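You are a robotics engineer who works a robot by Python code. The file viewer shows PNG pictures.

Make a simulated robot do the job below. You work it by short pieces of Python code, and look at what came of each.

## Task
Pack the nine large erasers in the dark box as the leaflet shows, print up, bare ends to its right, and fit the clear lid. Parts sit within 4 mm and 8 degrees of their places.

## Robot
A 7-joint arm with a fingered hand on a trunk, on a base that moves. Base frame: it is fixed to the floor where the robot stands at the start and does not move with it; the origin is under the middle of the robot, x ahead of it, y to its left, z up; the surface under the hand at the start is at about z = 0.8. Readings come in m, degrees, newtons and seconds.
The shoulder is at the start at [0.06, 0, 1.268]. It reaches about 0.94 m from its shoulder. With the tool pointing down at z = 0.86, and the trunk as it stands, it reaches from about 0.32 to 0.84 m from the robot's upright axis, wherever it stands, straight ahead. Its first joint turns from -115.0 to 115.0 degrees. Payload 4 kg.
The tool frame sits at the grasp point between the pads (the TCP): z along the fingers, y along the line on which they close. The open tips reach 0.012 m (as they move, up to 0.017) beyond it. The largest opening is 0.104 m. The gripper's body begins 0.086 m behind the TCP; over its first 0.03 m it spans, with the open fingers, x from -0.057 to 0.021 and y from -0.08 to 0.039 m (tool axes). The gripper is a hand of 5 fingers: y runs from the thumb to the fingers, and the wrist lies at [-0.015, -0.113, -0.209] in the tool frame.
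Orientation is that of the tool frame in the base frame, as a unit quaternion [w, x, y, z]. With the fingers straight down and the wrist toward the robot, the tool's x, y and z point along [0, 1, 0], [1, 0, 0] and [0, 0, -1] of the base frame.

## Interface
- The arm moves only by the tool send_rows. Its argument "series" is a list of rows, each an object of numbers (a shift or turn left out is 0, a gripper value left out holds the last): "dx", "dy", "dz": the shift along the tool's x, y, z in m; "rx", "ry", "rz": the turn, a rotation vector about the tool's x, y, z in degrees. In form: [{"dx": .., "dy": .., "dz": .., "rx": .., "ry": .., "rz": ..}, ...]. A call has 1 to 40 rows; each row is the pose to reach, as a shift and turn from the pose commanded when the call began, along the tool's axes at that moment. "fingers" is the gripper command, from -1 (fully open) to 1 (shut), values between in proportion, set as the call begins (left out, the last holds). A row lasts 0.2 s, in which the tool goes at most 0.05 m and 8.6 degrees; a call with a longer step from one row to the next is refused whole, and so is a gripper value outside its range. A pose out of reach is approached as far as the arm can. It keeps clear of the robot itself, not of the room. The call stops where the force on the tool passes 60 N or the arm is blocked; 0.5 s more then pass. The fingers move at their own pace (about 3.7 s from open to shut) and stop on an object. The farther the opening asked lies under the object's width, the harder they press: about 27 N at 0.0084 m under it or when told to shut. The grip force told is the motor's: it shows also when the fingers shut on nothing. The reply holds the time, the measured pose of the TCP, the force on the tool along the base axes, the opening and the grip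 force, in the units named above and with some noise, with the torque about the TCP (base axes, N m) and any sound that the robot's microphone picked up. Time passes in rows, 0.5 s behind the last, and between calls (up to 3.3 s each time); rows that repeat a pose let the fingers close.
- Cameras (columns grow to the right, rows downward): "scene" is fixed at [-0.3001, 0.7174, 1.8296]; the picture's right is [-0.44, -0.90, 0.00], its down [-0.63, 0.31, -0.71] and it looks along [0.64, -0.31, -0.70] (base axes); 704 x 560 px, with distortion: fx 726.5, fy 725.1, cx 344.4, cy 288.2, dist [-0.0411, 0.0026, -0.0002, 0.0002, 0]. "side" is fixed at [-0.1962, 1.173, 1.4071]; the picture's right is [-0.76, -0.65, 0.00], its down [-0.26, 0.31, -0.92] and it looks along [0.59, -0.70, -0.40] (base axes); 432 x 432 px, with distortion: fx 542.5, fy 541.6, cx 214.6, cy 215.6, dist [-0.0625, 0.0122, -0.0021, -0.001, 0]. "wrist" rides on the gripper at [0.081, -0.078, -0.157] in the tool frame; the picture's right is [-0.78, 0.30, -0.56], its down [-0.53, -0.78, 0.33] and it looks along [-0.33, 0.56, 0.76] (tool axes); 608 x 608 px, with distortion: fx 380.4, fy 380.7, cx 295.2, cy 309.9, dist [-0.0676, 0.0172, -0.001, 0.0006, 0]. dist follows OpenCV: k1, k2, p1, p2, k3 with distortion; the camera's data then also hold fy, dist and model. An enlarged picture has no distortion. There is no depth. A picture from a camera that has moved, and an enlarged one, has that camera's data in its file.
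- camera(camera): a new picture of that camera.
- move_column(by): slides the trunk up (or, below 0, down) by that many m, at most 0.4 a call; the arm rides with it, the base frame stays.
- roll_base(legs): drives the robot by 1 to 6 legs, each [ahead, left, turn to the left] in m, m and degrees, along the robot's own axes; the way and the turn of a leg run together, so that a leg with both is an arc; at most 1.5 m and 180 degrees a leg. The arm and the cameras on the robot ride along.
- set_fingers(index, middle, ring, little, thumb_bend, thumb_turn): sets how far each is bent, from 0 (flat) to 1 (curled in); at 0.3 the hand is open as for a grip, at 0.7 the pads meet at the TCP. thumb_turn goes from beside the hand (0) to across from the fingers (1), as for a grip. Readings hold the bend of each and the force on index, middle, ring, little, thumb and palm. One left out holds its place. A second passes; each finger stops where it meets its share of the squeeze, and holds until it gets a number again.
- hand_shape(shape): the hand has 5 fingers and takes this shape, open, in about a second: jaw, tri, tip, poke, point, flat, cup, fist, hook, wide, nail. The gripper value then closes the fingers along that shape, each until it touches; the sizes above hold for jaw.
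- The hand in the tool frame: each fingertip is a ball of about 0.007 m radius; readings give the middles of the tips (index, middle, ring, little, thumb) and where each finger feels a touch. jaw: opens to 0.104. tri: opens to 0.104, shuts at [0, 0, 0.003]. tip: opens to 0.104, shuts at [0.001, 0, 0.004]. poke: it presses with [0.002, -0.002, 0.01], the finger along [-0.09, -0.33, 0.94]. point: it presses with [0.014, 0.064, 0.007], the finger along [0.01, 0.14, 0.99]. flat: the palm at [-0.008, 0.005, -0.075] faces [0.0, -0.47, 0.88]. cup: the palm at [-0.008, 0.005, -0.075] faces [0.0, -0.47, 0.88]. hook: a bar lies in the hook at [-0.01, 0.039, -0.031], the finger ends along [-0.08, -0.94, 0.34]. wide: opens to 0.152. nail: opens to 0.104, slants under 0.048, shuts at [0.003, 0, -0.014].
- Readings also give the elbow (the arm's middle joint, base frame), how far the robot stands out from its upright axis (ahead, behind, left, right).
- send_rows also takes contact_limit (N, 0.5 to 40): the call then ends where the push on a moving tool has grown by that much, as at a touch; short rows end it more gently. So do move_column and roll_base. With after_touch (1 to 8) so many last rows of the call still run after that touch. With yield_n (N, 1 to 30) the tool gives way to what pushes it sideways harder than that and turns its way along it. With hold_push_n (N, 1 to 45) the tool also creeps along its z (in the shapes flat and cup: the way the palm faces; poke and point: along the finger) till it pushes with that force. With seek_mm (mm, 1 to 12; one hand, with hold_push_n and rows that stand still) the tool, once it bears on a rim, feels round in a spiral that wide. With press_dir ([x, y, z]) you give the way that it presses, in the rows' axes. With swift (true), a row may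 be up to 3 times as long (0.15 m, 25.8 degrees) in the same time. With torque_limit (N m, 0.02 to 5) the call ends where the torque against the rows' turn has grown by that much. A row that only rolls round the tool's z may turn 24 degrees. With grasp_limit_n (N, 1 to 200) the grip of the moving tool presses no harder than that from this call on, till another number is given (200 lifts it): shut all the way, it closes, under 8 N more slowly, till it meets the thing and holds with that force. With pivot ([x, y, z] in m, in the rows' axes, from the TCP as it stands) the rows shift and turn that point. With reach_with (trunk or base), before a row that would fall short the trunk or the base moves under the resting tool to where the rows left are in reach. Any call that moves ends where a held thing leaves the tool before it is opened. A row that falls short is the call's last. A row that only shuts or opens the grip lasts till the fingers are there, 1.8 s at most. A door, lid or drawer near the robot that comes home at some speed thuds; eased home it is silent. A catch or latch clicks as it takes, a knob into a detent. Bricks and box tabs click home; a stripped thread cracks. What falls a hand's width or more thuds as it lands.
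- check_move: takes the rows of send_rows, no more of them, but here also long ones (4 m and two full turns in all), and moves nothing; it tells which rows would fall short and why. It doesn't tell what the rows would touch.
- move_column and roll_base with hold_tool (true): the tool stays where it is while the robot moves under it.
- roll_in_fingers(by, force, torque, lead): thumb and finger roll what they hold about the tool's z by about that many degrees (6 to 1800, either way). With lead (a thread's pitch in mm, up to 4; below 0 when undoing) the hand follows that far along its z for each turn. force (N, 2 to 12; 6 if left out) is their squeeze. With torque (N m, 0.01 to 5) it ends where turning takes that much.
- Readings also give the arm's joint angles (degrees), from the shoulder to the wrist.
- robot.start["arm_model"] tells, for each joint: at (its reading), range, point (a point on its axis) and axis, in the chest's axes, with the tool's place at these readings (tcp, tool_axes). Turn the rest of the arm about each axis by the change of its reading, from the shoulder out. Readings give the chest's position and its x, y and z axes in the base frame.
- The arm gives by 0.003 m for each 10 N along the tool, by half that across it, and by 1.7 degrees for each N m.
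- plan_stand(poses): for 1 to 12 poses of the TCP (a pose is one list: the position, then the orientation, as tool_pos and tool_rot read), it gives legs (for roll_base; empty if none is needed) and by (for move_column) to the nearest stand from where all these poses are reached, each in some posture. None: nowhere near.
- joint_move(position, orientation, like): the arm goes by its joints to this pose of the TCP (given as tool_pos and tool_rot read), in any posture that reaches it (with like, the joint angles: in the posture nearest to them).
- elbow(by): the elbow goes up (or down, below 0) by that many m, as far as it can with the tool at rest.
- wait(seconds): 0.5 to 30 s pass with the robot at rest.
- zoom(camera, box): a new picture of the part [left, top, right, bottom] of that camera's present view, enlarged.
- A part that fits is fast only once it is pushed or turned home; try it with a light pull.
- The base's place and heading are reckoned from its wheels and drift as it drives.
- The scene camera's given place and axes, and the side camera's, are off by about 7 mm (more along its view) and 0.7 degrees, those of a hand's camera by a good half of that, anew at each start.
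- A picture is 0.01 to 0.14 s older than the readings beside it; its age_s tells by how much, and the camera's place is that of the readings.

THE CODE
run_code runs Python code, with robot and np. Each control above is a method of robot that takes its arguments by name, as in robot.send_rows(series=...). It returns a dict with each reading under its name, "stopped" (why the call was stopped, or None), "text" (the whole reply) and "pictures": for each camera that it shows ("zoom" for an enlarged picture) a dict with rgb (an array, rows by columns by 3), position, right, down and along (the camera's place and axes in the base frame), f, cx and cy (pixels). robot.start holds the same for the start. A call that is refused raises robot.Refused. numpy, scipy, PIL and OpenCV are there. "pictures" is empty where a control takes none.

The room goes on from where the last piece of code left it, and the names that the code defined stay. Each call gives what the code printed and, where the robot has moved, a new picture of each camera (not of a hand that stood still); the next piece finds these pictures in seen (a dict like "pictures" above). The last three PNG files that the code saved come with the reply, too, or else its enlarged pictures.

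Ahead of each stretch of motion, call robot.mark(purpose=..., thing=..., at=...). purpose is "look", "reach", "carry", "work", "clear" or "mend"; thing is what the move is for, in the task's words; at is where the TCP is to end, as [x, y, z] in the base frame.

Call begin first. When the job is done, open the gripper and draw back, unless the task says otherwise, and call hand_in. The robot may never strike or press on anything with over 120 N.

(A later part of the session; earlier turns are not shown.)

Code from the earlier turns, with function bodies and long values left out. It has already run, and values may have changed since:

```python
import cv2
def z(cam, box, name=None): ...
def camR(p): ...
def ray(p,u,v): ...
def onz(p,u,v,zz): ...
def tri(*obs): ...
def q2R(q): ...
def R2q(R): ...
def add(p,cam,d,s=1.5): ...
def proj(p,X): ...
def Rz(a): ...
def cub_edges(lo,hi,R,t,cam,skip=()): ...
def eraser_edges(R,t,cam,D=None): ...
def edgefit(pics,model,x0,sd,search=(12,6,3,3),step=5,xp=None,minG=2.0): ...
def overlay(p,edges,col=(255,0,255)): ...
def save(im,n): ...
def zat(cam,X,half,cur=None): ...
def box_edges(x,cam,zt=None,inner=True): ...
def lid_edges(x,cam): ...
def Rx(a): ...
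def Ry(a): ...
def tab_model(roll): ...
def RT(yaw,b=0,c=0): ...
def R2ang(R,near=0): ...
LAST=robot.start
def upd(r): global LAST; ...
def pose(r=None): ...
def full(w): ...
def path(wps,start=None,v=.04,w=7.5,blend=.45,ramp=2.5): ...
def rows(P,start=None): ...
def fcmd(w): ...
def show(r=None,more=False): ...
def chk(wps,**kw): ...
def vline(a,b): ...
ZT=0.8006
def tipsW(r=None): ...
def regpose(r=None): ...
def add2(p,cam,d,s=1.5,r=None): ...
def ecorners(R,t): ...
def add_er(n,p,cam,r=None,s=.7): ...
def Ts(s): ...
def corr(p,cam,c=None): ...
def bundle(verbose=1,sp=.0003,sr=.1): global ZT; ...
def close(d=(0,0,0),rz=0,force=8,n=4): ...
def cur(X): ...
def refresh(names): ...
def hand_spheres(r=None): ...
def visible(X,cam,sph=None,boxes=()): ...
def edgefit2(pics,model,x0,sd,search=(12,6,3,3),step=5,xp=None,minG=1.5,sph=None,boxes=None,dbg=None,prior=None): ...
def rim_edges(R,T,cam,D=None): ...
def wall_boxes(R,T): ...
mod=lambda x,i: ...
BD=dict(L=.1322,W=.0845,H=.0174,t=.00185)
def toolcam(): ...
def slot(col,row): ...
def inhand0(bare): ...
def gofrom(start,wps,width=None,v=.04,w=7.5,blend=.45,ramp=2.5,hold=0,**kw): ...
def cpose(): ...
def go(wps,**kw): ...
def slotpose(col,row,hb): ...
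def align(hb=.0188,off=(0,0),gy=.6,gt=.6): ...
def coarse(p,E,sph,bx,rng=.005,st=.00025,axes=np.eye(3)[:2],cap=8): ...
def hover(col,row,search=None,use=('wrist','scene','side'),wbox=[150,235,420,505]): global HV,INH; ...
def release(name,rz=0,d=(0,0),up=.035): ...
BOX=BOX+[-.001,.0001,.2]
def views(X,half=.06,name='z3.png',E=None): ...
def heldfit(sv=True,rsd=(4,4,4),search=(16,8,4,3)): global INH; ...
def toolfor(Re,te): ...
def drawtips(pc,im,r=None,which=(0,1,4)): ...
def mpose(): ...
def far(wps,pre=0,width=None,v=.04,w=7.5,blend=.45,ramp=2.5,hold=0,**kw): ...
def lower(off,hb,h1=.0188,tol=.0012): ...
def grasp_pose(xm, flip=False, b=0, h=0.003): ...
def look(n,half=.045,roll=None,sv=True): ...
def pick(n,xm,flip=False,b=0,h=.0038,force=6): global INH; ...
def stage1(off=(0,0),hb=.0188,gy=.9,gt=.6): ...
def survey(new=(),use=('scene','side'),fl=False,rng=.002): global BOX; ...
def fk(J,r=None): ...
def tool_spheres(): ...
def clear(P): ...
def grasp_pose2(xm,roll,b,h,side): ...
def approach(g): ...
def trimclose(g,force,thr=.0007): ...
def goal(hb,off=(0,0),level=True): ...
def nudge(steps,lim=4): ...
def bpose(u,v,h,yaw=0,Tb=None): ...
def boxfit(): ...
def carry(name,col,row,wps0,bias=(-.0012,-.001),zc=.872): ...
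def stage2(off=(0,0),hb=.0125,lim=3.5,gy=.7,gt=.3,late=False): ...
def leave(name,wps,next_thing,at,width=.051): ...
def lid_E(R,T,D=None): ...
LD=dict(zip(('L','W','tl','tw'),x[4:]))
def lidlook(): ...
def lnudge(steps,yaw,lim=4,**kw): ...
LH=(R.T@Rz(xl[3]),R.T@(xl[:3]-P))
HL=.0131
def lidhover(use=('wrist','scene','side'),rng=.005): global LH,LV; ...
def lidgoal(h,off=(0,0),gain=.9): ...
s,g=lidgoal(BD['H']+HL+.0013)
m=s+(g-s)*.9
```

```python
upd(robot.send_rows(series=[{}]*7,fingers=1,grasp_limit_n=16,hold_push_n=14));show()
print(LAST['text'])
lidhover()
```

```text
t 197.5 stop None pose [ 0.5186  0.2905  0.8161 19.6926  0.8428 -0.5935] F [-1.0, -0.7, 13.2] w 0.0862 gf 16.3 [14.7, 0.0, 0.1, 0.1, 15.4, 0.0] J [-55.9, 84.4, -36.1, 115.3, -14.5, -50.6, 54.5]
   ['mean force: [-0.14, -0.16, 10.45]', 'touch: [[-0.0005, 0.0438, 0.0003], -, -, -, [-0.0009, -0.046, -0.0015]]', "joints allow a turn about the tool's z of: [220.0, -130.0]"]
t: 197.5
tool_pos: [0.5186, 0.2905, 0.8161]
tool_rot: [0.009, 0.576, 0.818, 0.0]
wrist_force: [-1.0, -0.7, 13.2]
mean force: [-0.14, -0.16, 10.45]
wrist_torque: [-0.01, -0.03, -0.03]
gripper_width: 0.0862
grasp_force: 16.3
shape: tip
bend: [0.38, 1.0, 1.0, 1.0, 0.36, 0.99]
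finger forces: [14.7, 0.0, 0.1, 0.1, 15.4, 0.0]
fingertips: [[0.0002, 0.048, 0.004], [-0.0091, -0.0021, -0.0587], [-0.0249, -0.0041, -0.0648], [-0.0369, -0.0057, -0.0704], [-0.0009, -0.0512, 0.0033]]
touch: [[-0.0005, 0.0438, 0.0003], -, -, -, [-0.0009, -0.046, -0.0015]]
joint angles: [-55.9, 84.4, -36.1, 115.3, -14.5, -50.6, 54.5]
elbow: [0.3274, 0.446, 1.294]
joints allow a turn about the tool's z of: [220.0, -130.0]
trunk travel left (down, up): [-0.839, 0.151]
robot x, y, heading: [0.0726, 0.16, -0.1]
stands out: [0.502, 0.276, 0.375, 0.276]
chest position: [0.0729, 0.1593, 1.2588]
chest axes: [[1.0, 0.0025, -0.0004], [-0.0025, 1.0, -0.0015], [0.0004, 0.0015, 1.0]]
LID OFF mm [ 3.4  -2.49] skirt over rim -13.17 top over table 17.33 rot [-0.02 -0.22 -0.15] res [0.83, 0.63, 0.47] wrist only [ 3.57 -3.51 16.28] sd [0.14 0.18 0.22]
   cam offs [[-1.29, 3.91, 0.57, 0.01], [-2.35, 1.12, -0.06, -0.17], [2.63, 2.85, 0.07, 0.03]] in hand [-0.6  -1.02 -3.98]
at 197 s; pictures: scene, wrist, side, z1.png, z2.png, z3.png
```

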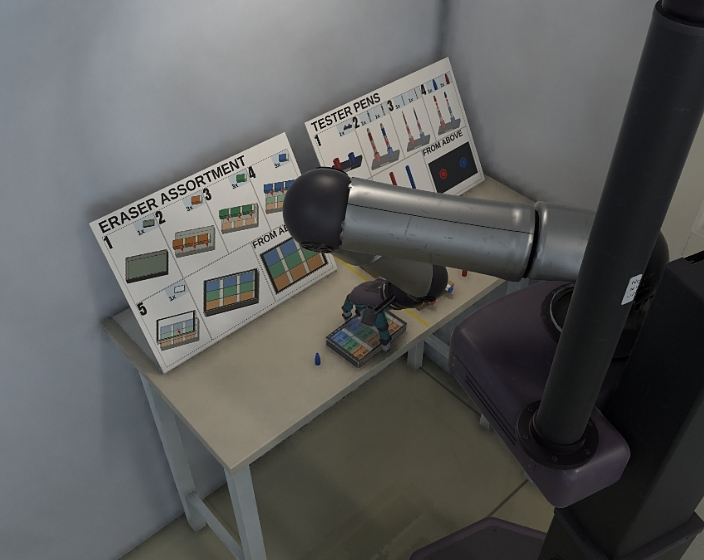

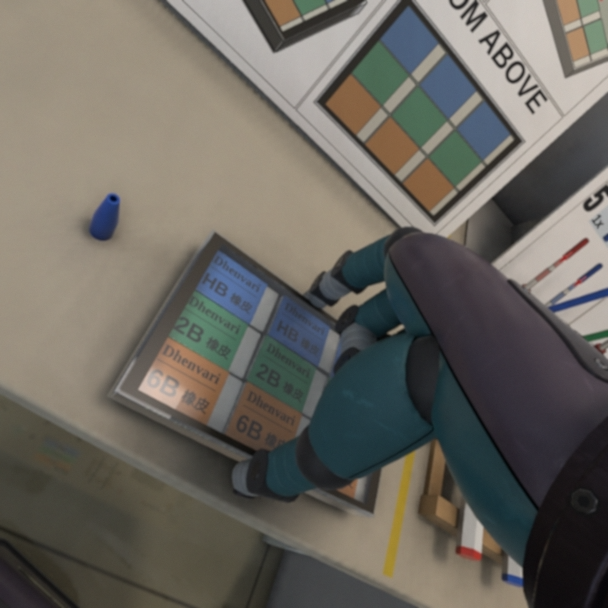

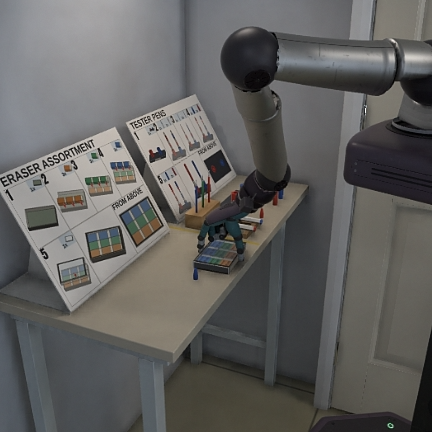

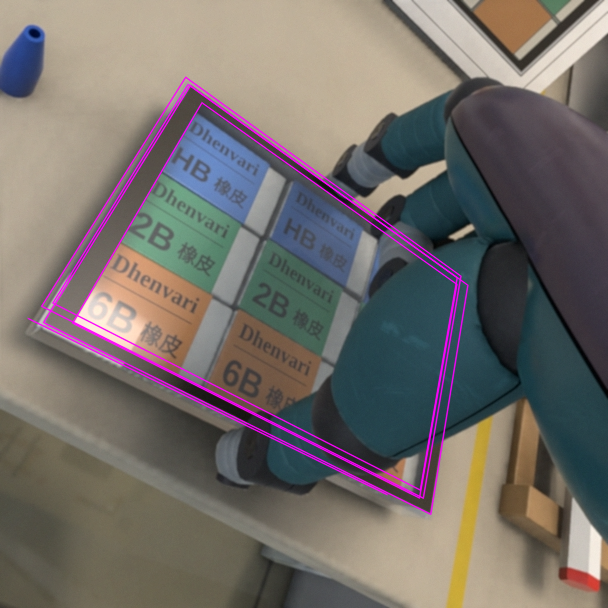

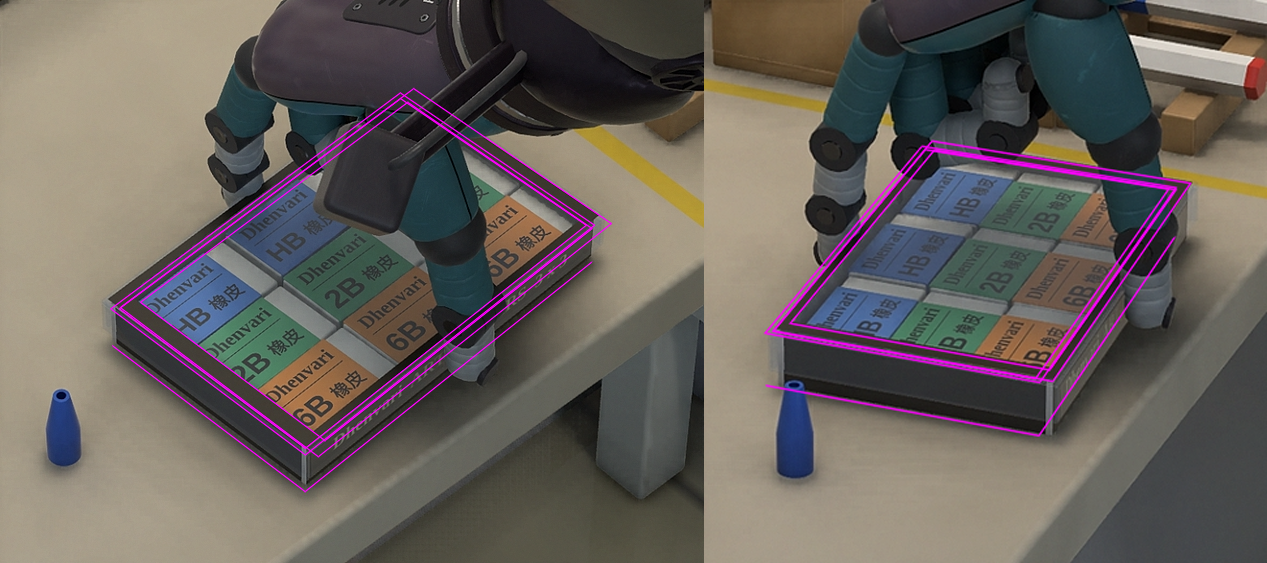

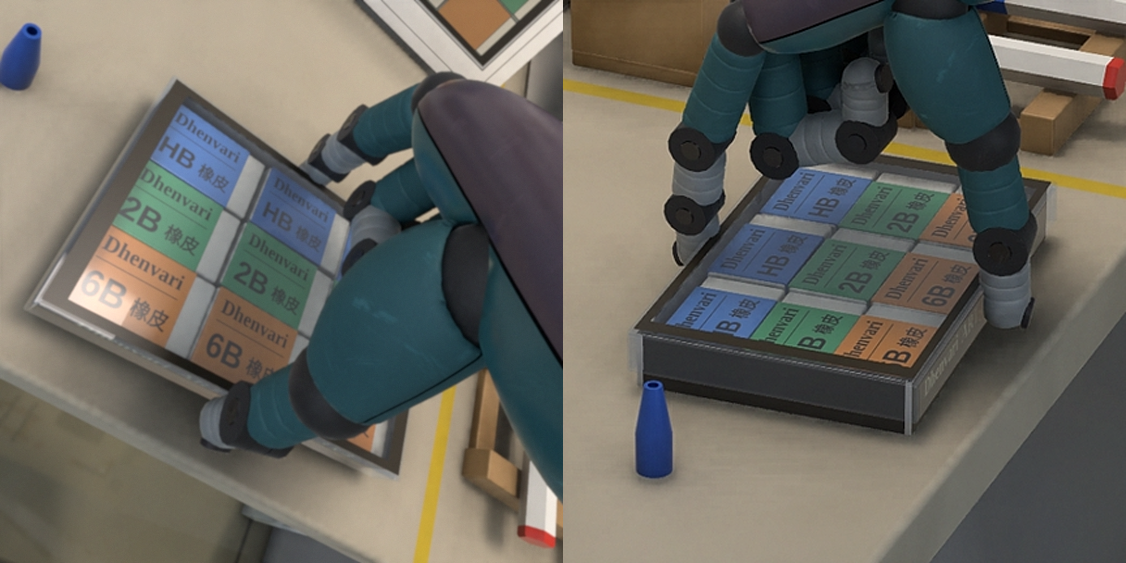

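```python
import inspect
print(LAST['text'])
print(pose(), cpose(), mpose(), BOX, ZT)
```

```text
t: 197.5
tool_pos: [0.5186, 0.2905, 0.8161]
tool_rot: [0.009, 0.576, 0.818, 0.0]
wrist_force: [-1.0, -0.7, 13.2]
mean force: [-0.14, -0.16, 10.45]
wrist_torque: [-0.01, -0.03, -0.03]
gripper_width: 0.0862
grasp_force: 16.3
shape: tip
bend: [0.38, 1.0, 1.0, 1.0, 0.36, 0.99]
finger forces: [14.7, 0.0, 0.1, 0.1, 15.4, 0.0]
fingertips: [[0.0002, 0.048, 0.004], [-0.0091, -0.0021, -0.0587], [-0.0249, -0.0041, -0.0648], [-0.0369, -0.0057, -0.0704], [-0.0009, -0.0512, 0.0033]]
touch: [[-0.0005, 0.0438, 0.0003], -, -, -, [-0.0009, -0.046, -0.0015]]
joint angles: [-55.9, 84.4, -36.1, 115.3, -14.5, -50.6, 54.5]
elbow: [0.3274, 0.446, 1.294]
joints allow a turn about the tool's z of: [220.0, -130.0]
trunk travel left (down, up): [-0.839, 0.151]
robot x, y, heading: [0.0726, 0.16, -0.1]
stands out: [0.502, 0.276, 0.375, 0.276]
chest position: [0.0729, 0.1593, 1.2588]
chest axes: [[1.0, 0.0025, -0.0004], [-0.0025, 1.0, -0.0015], [0.0004, 0.0015, 1.0]]
[ 0.5186  0.2905  0.8161 19.6926  0.8428 -0.5935] [ 0.517   0.2919  0.815  19.7636  0.6558 -0.5277] [ 0.5178  0.2912  0.8156 19.7281  0.7493 -0.5606] [  0.5186   0.2912 -70.0698] 0.801115372229062
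at 197 s; pictures: none, as the robot has not moved
```

```python
views([BOX[0],BOX[1],ZT+.012],.09)
r=robot.camera(camera='scene'); save(r['pictures']['scene']['rgb'],'s.png')
r=robot.camera(camera='wrist'); save(r['pictures']['wrist']['rgb'],'w.png')
```

```text
at 197 s; pictures: z3.png, s.png, w.png
```

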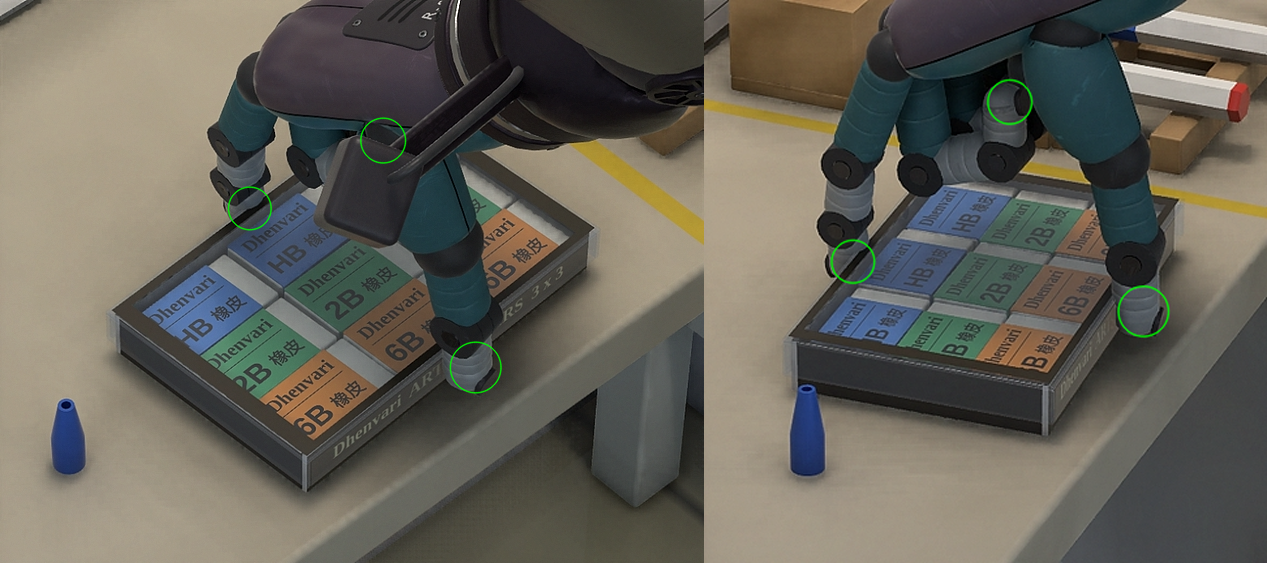

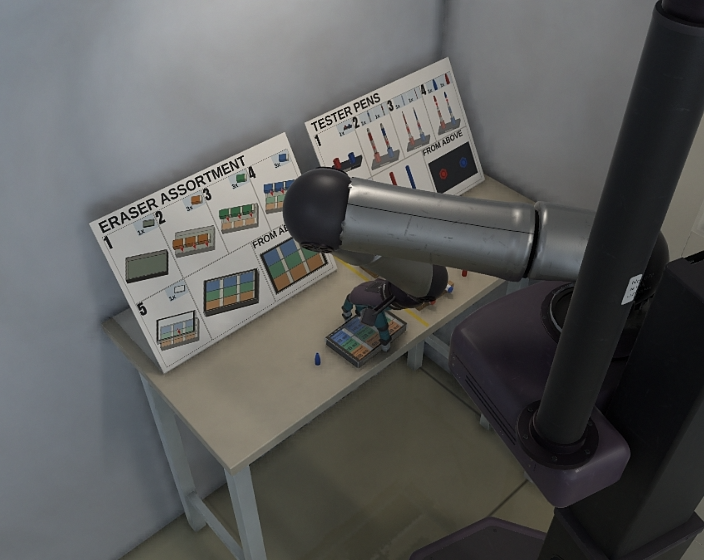

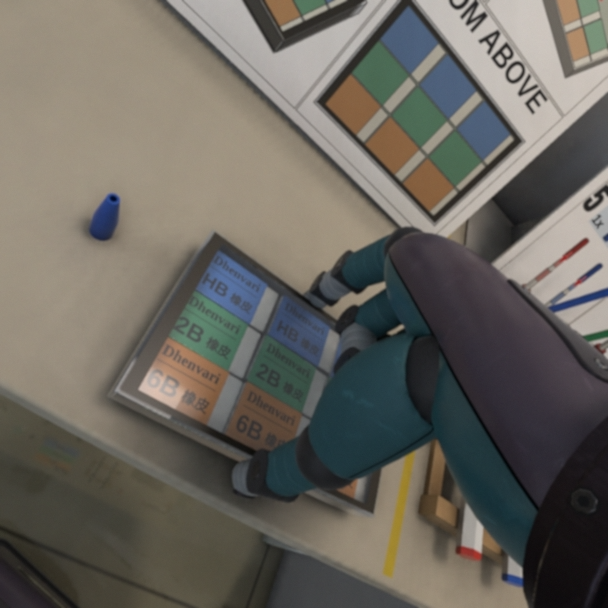

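```python
Rb=Rz(BOX[2])
X=np.array([BOX[0],BOX[1],ZT+.01])+Rb@np.array([-.075,-.02,0])
a=zat('side',X,.03); save(a['rgb'],'z1.png'); SIDE0=a
b=zat('scene',X,.03); save(b['rgb'],'z2.png'); SC0=b
c=z('scene',[145,255,275,358]); save(c['rgb'],'z3.png')
print(a['rgb'].shape,b['rgb'].shape)
```

```text
(432, 432, 3) (563, 704, 3)
at 197 s; pictures: z1.png, z2.png, z3.png
```

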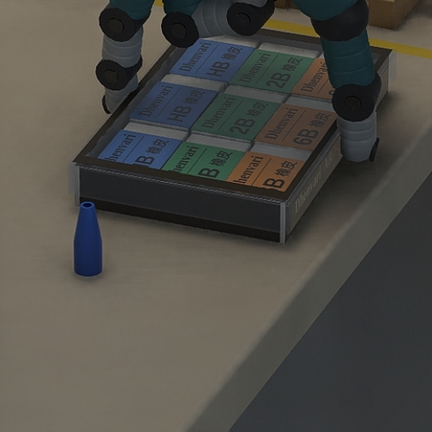

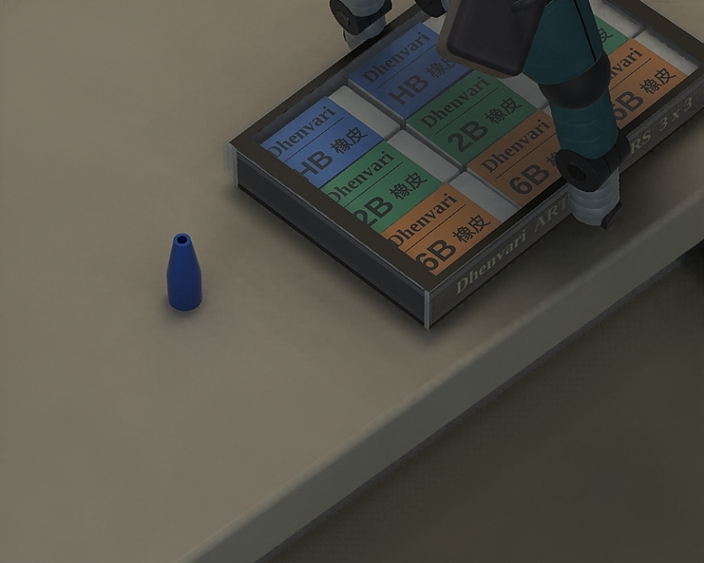

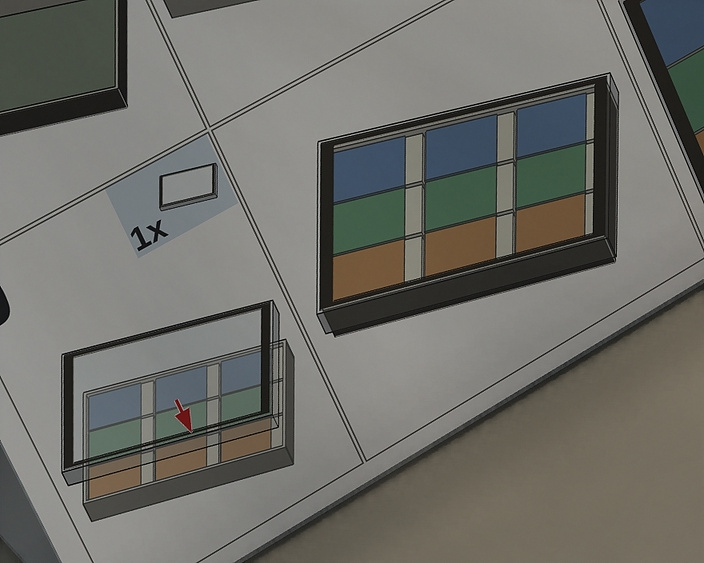

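```python
p=pose()
robot.mark(purpose='work',thing='clear lid, light pull to check the fit',at=[float(p[0]),float(p[1]),float(p[2]+.005)])
lnudge([(0,0,2),(0,0,4),(0,0,6),(0,0,7.5),(0,0,9)]+[(0,0,9)]*6,BOX[2],lim=20)
print(LAST['text'])
a=zat('side',X,.03); b=zat('scene',X,.03)
save(np.hstack([cv2.resize(SIDE0['rgb'][:300],None,fx=1.6,fy=1.6,interpolation=cv2.INTER_CUBIC),cv2.resize(a['rgb'][:300],None,fx=1.6,fy=1.6,interpolation=cv2.INTER_CUBIC)]),'z1.png')
save(np.hstack([SC0['rgb'][:400],b['rgb'][:400]]),'z2.png')
```

```text
t 199.8 stop None pose [ 0.5187  0.2923  0.8201 19.6938  0.8151 -0.4339] F [0.2, 0.0, -0.3] w 0.0869 gf 16.1 [16.0, 0.0, 0.0, 0.0, 15.6, 0.0] J [-55.9, 83.5, -36.1, 115.9, -15.0, -50.5, 54.3]
   ['mean force: [0.26, 0.42, -0.06]', 'touch: [[0.0002, 0.0437, 0.0019], -, -, -, [0.0, -0.0461, -0.0002]]', "joints allow a turn about the tool's z of: [220.0, -140.0]"]
t: 199.8
tool_pos: [0.5187, 0.2923, 0.8201]
tool_rot: [0.008, 0.576, 0.818, -0.001]
wrist_force: [0.2, 0.0, -0.3]
mean force: [0.26, 0.42, -0.06]
wrist_torque: [0.0, -0.02, 0.07]
gripper_width: 0.0869
grasp_force: 16.1
shape: tip
bend: [0.38, 1.0, 1.0, 1.0, 0.36, 0.98]
finger forces: [16.0, 0.0, 0.0, 0.0, 15.6, 0.0]
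fingertips: [[0.0002, 0.048, 0.004], [-0.0091, -0.0021, -0.0587], [-0.0249, -0.0041, -0.0648], [-0.0369, -0.0057, -0.0704], [-0.0005, -0.0508, 0.0035]]
touch: [[0.0002, 0.0437, 0.0019], -, -, -, [0.0, -0.0461, -0.0002]]
joint angles: [-55.9, 83.5, -36.1, 115.9, -15.0, -50.5, 54.3]
elbow: [0.3256, 0.4462, 1.2996]
joints allow a turn about the tool's z of: [220.0, -140.0]
trunk travel left (down, up): [-0.839, 0.151]
robot x, y, heading: [0.0726, 0.16, -0.1]
stands out: [0.501, 0.276, 0.375, 0.276]
chest position: [0.075, 0.1593, 1.2597]
chest axes: [[1.0, 0.0024, -0.0013], [-0.0024, 1.0, -0.0017], [0.0013, 0.0017, 1.0]]
at 200 s; pictures: scene, wrist, side, z1.png, z2.png
```

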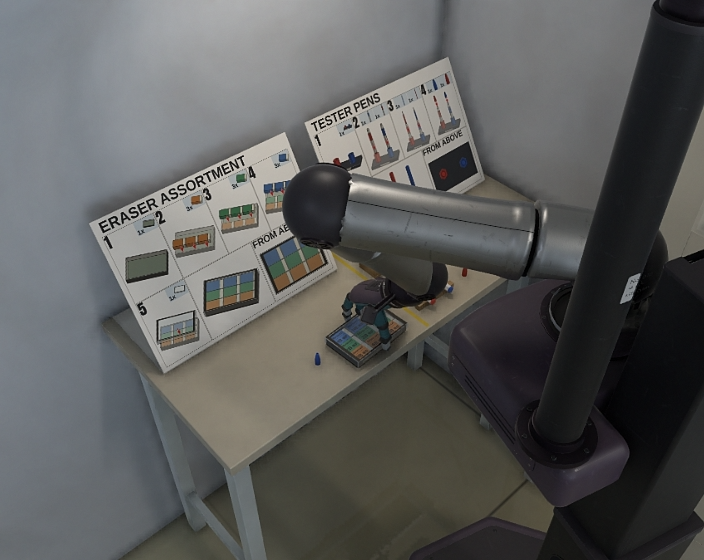

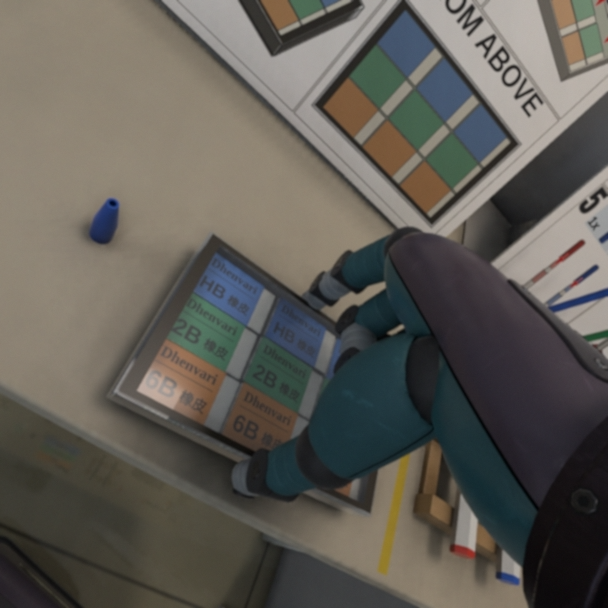

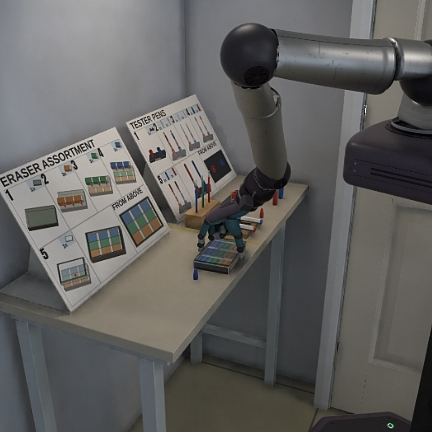

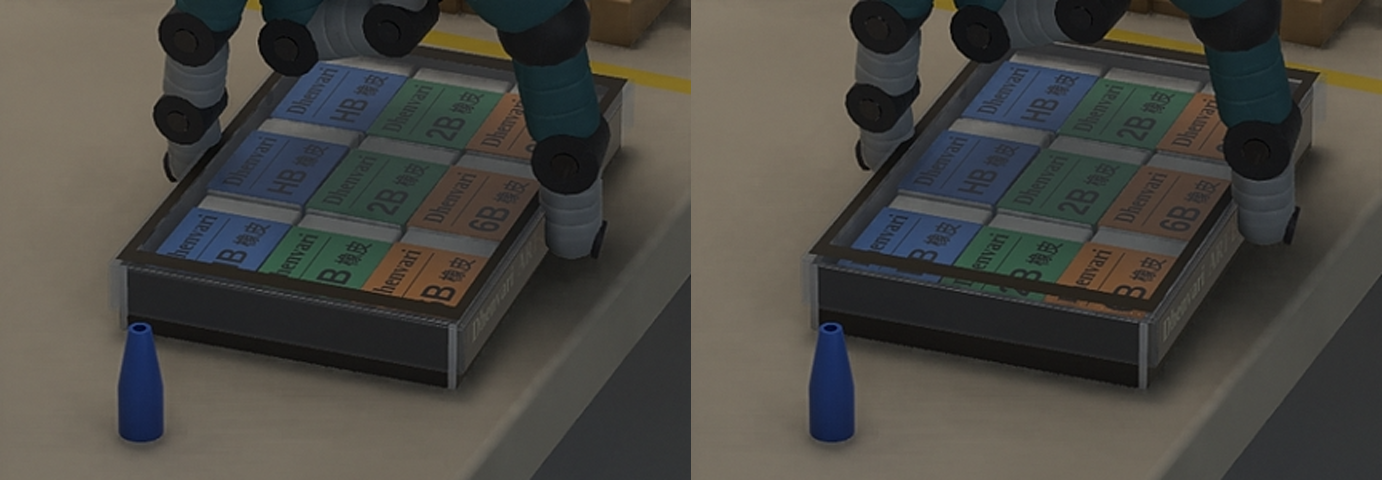

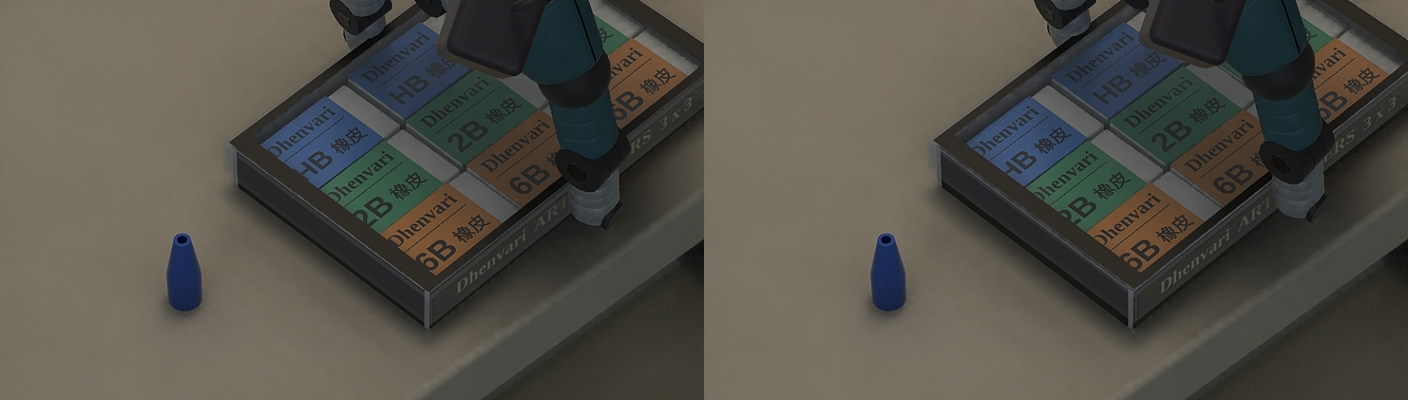

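```python
def stackz(cam,box,n=8):
    ps=[z(cam,box) for _ in range(n)]
    p=dict(ps[0]);p['rgbf']=np.mean([q['rgb'].astype(float) for q in ps],0);return p
c=stackz('scene',[173,245,290,338])
im=c['rgbf'];g=(np.clip(im/150,0,1)**.6*255).astype(np.uint8)
save(cv2.resize(g[120:460,160:540],None,fx=3.2,fy=3.2,interpolation=cv2.INTER_CUBIC),'z1.png')
d=stackz('side',[69,208,141,280])
g2=(np.clip(d['rgbf']/150,0,1)**.6*255).astype(np.uint8)
save(cv2.resize(g2[80:350,80:350],None,fx=4,fy=4,interpolation=cv2.INTER_CUBIC),'z2.png')
print(LD, HL)
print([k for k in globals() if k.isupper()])
```

```text
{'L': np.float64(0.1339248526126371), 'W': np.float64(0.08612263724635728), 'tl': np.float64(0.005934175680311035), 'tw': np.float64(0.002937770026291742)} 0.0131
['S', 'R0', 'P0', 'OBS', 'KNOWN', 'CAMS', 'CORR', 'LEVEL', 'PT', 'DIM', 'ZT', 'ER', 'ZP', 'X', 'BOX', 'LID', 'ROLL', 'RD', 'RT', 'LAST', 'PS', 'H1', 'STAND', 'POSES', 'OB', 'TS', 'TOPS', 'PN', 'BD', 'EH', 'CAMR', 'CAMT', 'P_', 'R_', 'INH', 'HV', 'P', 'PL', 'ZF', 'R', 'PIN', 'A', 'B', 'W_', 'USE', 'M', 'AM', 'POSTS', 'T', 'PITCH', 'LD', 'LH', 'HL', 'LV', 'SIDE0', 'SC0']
at 200 s; pictures: z1.png, z2.png
```

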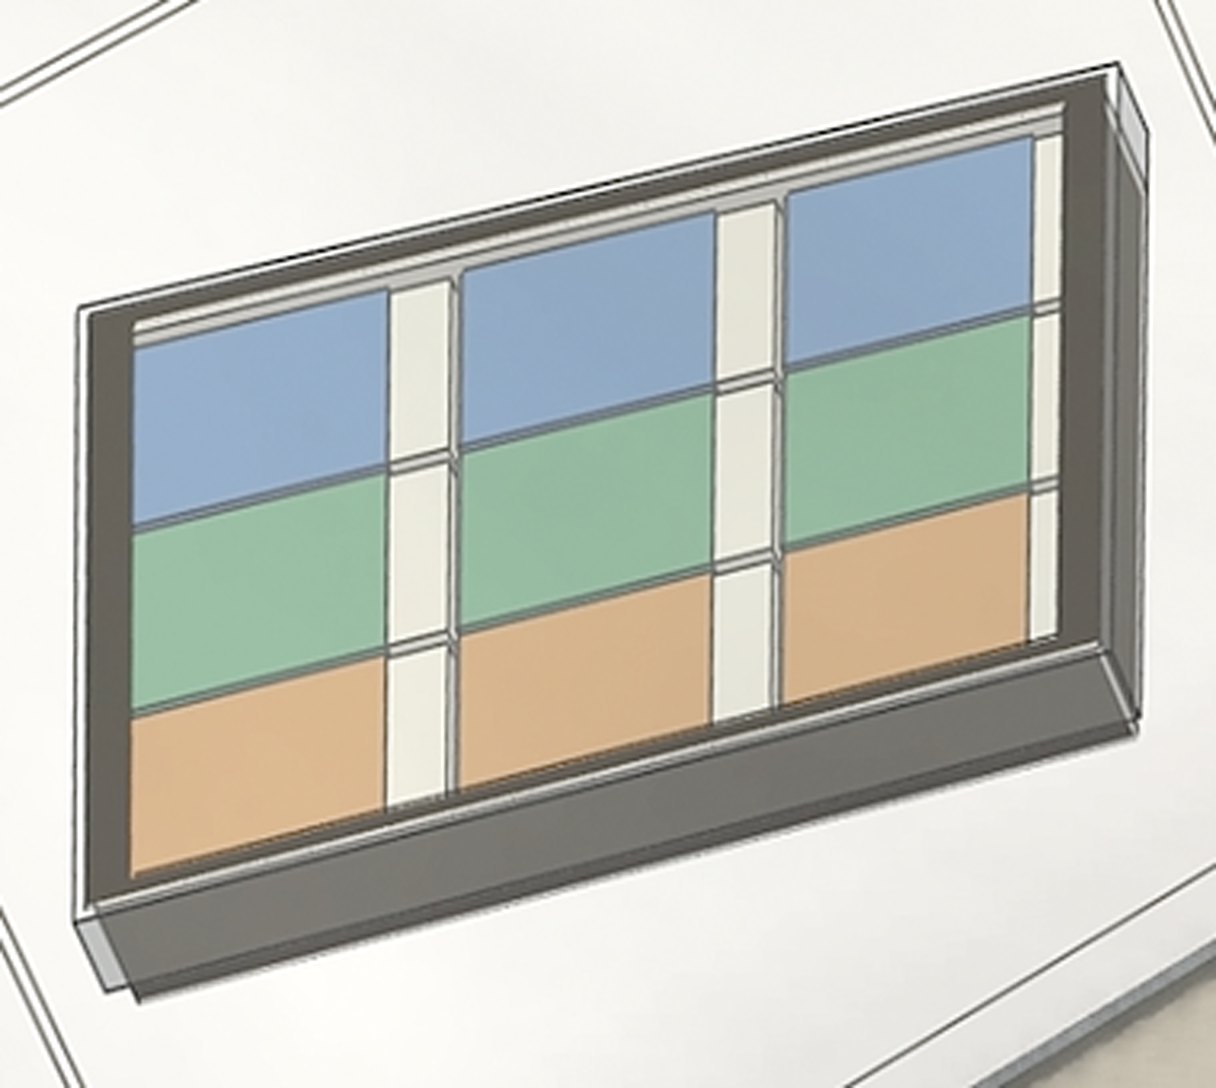

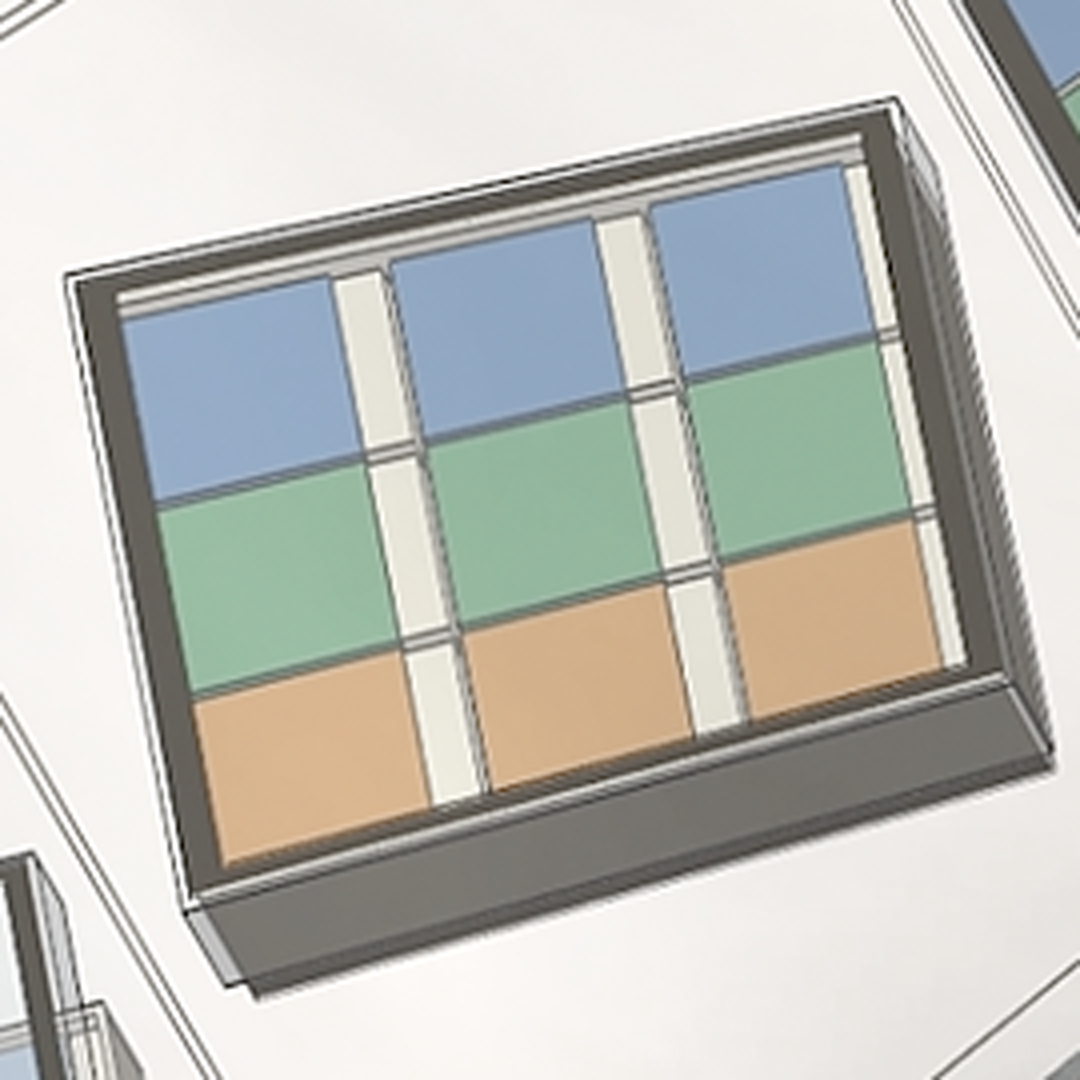

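```python
from scipy.ndimage import map_coordinates
print(BD)
def prof(pic,cam,u,vs,zs):
    pc=corr(pic,cam);g=pic.get('rgbf',pic['rgb']).astype(float).mean(2);out=[]
    for zz in zs:
        uv=np.array([proj(pc,np.array([BOX[0],BOX[1],ZT+zz])+Rb@np.array([u,v,0])) for v in vs])
        out.append(map_coordinates(g,[uv[:,1],uv[:,0]],order=1).mean())
    return np.array(out)
Lb=BD['L'] if isinstance(BD,dict) else BD[0]
zs=np.arange(-.003,.024,.00025);vs=np.linspace(-.03,.02,60)
p0=prof(SIDE0,'side',-Lb/2,vs,zs);p1=prof(a,'side',-Lb/2,vs,zs)
q0=prof(SC0,'scene',-Lb/2,vs,zs);q1=prof(b,'scene',-Lb/2,vs,zs)
for k in range(len(zs)): print('%6.2f  %5.1f %5.1f | %5.1f %5.1f'%(zs[k]*1e3,p0[k],p1[k],q0[k],q1[k]))
for pic,cam in ((SIDE0,'side'),(SC0,'scene')):
    dd=Rb.T@(corr(pic,cam)['position']-X);print(cam,'dz per du',dd[2]/-dd[0])
e=z('scene',[300,50,490,202]);save(e['rgb'],'z1.png')
e=z('side',[125,90,240,205]);save(cv2.resize(e['rgb'],None,fx=2,fy=2,interpolation=cv2.INTER_CUBIC),'z2.png')
```

```text
{'L': 0.1322, 'W': 0.0845, 'H': 0.0174, 't': 0.00185}
 -3.00   63.3  59.6 |  48.9  46.8
 -2.75   60.6  57.6 |  48.2  46.3
 -2.50   58.3  55.5 |  47.5  45.7
 -2.25   56.1  53.5 |  46.9  45.3
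 -2.00   53.8  51.2 |  46.4  44.8
 -1.75   51.7  49.2 |  45.7  44.3
 -1.50   50.1  47.8 |  45.6  44.3
 -1.25   49.0  46.8 |  46.2  44.9
 -1.00   48.6  46.4 |  46.8  45.3
 -0.75   49.4  46.7 |  46.1  43.9
 -0.50   48.4  45.5 |  41.6  38.8
 -0.25   40.8  38.7 |  33.6  30.9
  0.00   28.0  27.3 |  25.6  23.5
  0.25   18.6  18.3 |  20.8  19.5
  0.50   16.7  16.0 |  19.9  19.0
  0.75   18.3  17.4 |  20.7  20.2
  1.00   19.3  18.4 |  20.7  21.0
  1.25   19.4  18.6 |  20.4  21.3
  1.50   19.6  18.7 |  22.4  21.3
  1.75   19.8  18.9 |  28.1  21.3
  2.00   20.0  19.1 |  35.6  21.3
  2.25   20.2  19.4 |  41.1  21.0
  2.50   20.4  19.6 |  42.8  20.2
  2.75   20.6  19.6 |  42.1  19.9
  3.00   20.6  19.6 |  41.2  22.0
  3.25   20.2  19.7 |  41.1  27.5
  3.50   19.4  19.8 |  41.2  34.7
  3.75   20.7  20.0 |  41.2  40.2
  4.00   26.7  20.2 |  40.7  42.2
  4.25   34.8  20.4 |  39.6  42.0
  4.50   39.2  20.6 |  38.3  41.1
  4.75   38.5  20.8 |  37.4  40.7
  5.00   36.2  20.6 |  37.1  40.8
  5.25   34.4  19.6 |  37.0  40.7
  5.50   33.5  19.9 |  37.0  40.1
  5.75   33.4  24.6 |  37.0  39.1
  6.00   33.5  32.3 |  37.0  37.9
  6.25   33.5  37.9 |  37.1  37.1
  6.50   33.5  38.7 |  37.0  36.9
  6.75   33.6  36.7 |  37.0  36.9
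  7.00   33.6  34.7 |  37.0  36.9
  7.25   33.6  33.5 |  37.0  36.9
  7.50   33.6  33.2 |  37.0  36.8
  7.75   33.6  33.2 |  37.0  36.8
  8.00   33.7  33.3 |  37.0  36.9
  8.25   33.7  33.3 |  37.0  36.9
  8.50   33.7  33.3 |  37.0  36.9
  8.75   33.7  33.4 |  37.1  37.0
  9.00   33.7  33.5 |  37.2  37.0
  9.25   33.8  33.5 |  37.2  37.0
  9.50   33.8  33.5 |  37.2  37.0
  9.75   33.8  33.5 |  37.2  37.0
 10.00   34.0  33.5 |  37.3  37.0
 10.25   34.0  33.6 |  37.4  37.1
 10.50   34.0  33.7 |  37.4  37.1
 10.75   34.0  33.7 |  37.4  37.0
 11.00   34.0  33.8 |  37.5  37.0
 11.25   34.1  33.8 |  37.6  37.0
 11.50   34.1  33.8 |  37.6  37.0
 11.75   34.1  33.8 |  37.5  37.0
 12.00   34.2  33.8 |  37.5  37.1
 12.25   34.2  33.8 |  37.5  37.1
 12.50   34.3  33.8 |  37.6  37.1
 12.75   34.2  33.8 |  37.4  37.1
 13.00   34.3  33.8 |  36.7  37.1
 13.25   34.4  33.9 |  36.4  37.2
 13.50   34.4  34.0 |  37.6  37.2
 13.75   34.5  34.1 |  41.3  37.2
 14.00   34.5  34.0 |  46.3  37.1
 14.25   34.5  33.9 |  50.0  36.8
 14.50   34.5  33.9 |  51.2  36.3
 14.75   34.5  33.9 |  51.1  36.1
 15.00   34.4  34.0 |  51.6  37.3
 15.25   34.2  34.0 |  53.0  40.6
 15.50   35.1  34.0 |  53.5  45.2
 15.75   38.6  34.0 |  51.0  49.2
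 16.00   43.2  34.3 |  45.3  50.3
 16.25   45.3  33.8 |  40.7  48.8
 16.50   46.9  31.4 |  44.2  48.5
 16.75   55.2  31.1 |  58.0  53.8
 17.00   65.4  42.0 |  74.9  65.4
 17.25   63.0  60.2 |  82.5  76.0
 17.50   50.8  68.4 |  75.7  77.0
 17.75   43.8  62.3 |  61.2  68.4
 18.00   45.6  55.5 |  48.9  58.6
 18.25   48.5  55.5 |  42.8  54.5
 18.50   45.7  59.1 |  41.6  55.6
 18.75   38.8  63.1 |  42.5  57.5
 19.00   33.8  65.3 |  43.4  57.4
 19.25   33.2  64.0 |  43.6  54.5
 19.50   34.0  60.6 |  43.6  49.7
 19.75   34.4  58.9 |  43.5  45.0
 20.00   34.5  58.4 |  43.5  42.6
 20.25   34.5  53.8 |  43.5  42.4
 20.50   34.4  44.2 |  43.5  42.9
 20.75   34.6  35.2 |  43.5  43.1
 21.00   34.6  32.2 |  43.5  43.1
 21.25   33.3  33.4 |  43.6  43.1
 21.50   31.3  34.4 |  43.6  43.1
 21.75   35.1  34.5 |  43.5  43.1
 22.00   49.4  34.5 |  43.5  43.0
 22.25   65.6  34.7 |  43.4  43.0
 22.50   71.1  34.8 |  43.4  43.1
 22.75   68.9  34.8 |  43.4  43.2
 23.00   67.6  33.8 |  43.4  43.2
 23.25   68.5  32.6 |  43.5  43.1
 23.50   68.2  34.4 |  43.4  43.0
 23.75   66.6  43.3 |  43.4  43.1
side dz per du 0.6007281762951077
scene dz per du 1.6890685665580278
at 200 s; pictures: z1.png, z2.png
```

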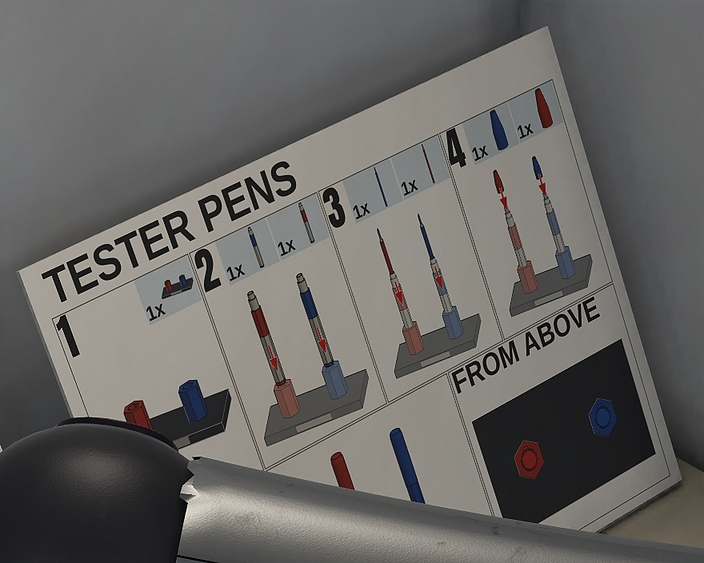

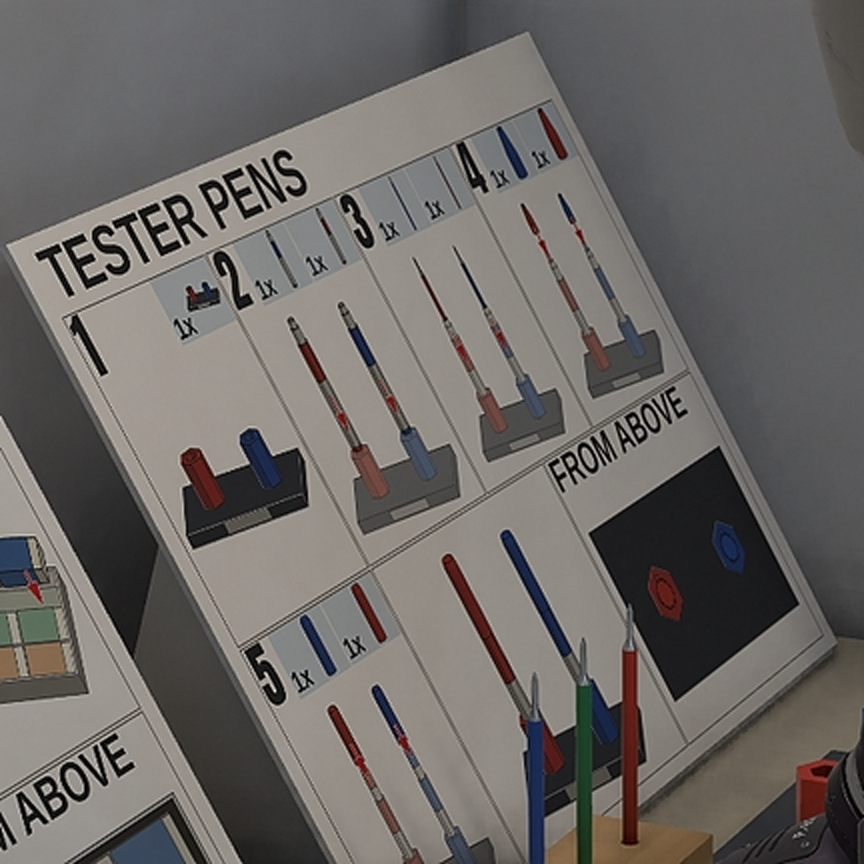

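```python
p=pose()
robot.mark(purpose='work',thing='clear lid, pressed home',at=[float(p[0]),float(p[1]),0.815])
lnudge([(0,0,-d) for d in (2,4,6,8,9.5,11,12,13)]+[(0,0,-13)]*2,BOX[2],lim=20,grasp_limit_n=24)
print(LAST['text'])
a=zat('side',X,.03); b=zat('scene',X,.03)
def skirt(a,b):
    o=[]
    for pic,cam in ((a,'side'),(b,'scene')):
        zz=np.arange(-.002,.010,.00005);pr=prof(pic,cam,-Lb/2,vs,zz);g=np.gradient(pr)
        i0=np.argmin(g[:70]);i1=i0+np.argmax(g[i0:]);o.append((zz[i0]*1e3,(zz[i1]-zz[i0])*1e3))
    d=(o[0][1]-o[1][1])/(1.689-.601);print('bottom edge/skirt',np.round(o,2),'offset',round(d,2),'skirt height',round(o[0][1]+.601*d,2))
skirt(SIDE0,SC0);skirt(a,b)
save(np.hstack([cv2.resize(SIDE0['rgb'][:300],None,fx=1.6,fy=1.6,interpolation=cv2.INTER_CUBIC),cv2.resize(a['rgb'][:300],None,fx=1.6,fy=1.6,interpolation=cv2.INTER_CUBIC)]),'z1.png')
```

```text
t 202.2 stop stopped in row 10: the force on the tool changed by as much as was asked; the commanded pose now lies on the row's line, as far along as the tool got pose [ 0.5193  0.2907  0.8177 19.9456  0.7787 -0.6857] F [-1.9, -0.1, 5.6] w 0.086 gf 24.3 [23.6, 0.0, 0.1, 0.0, 24.8, 0.0] J [-55.6, 83.9, -35.8, 115.5, -14.5, -50.5, 53.8]
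   ['mean force: [-1.33, 0.58, 20.19]', 'touch: [[-0.0004, 0.0439, 0.0005], -, -, -, [-0.0003, -0.044, -0.001]]', "joints allow a turn about the tool's z of: [220.0, -130.0]", "stopped in row 10: the force on the tool changed by as much as was asked; the commanded pose now lies on the row's line, as far along as the tool got"]
t: 202.2
tool_pos: [0.5193, 0.2907, 0.8177]
tool_rot: [0.009, 0.574, 0.819, 0.001]
wrist_force: [-1.9, -0.1, 5.6]
mean force: [-1.33, 0.58, 20.19]
wrist_torque: [-0.02, 0.06, -0.01]
gripper_width: 0.086
grasp_force: 24.3
shape: tip
bend: [0.38, 1.0, 1.0, 1.0, 0.36, 0.98]
finger forces: [23.6, 0.0, 0.1, 0.0, 24.8, 0.0]
fingertips: [[0.0002, 0.048, 0.004], [-0.0091, -0.0021, -0.0587], [-0.0249, -0.0041, -0.0648], [-0.0369, -0.0057, -0.0704], [-0.0002, -0.0509, 0.0034]]
touch: [[-0.0004, 0.0439, 0.0005], -, -, -, [-0.0003, -0.044, -0.001]]
joint angles: [-55.6, 83.9, -35.8, 115.5, -14.5, -50.5, 53.8]
elbow: [0.3297, 0.4453, 1.2974]
joints allow a turn about the tool's z of: [220.0, -130.0]
trunk travel left (down, up): [-0.839, 0.151]
robot x, y, heading: [0.0726, 0.16, -0.1]
stands out: [0.502, 0.276, 0.374, 0.276]
chest position: [0.0747, 0.1592, 1.2592]
chest axes: [[1.0, 0.0024, -0.0007], [-0.0024, 1.0, -0.0016], [0.0007, 0.0016, 1.0]]
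stopped in row 10: the force on the tool changed by as much as was asked; the commanded pose now lies on the row's line, as far along as the tool got
bottom edge/skirt [[-0.1  4.2]
 [-0.3  2.2]] offset 1.84 skirt height 5.3
bottom edge/skirt [[-0.1   4.05]
 [-0.35  1.55]] offset 2.3 skirt height 5.43
at 202 s; pictures: scene, wrist, side, z1.png
```

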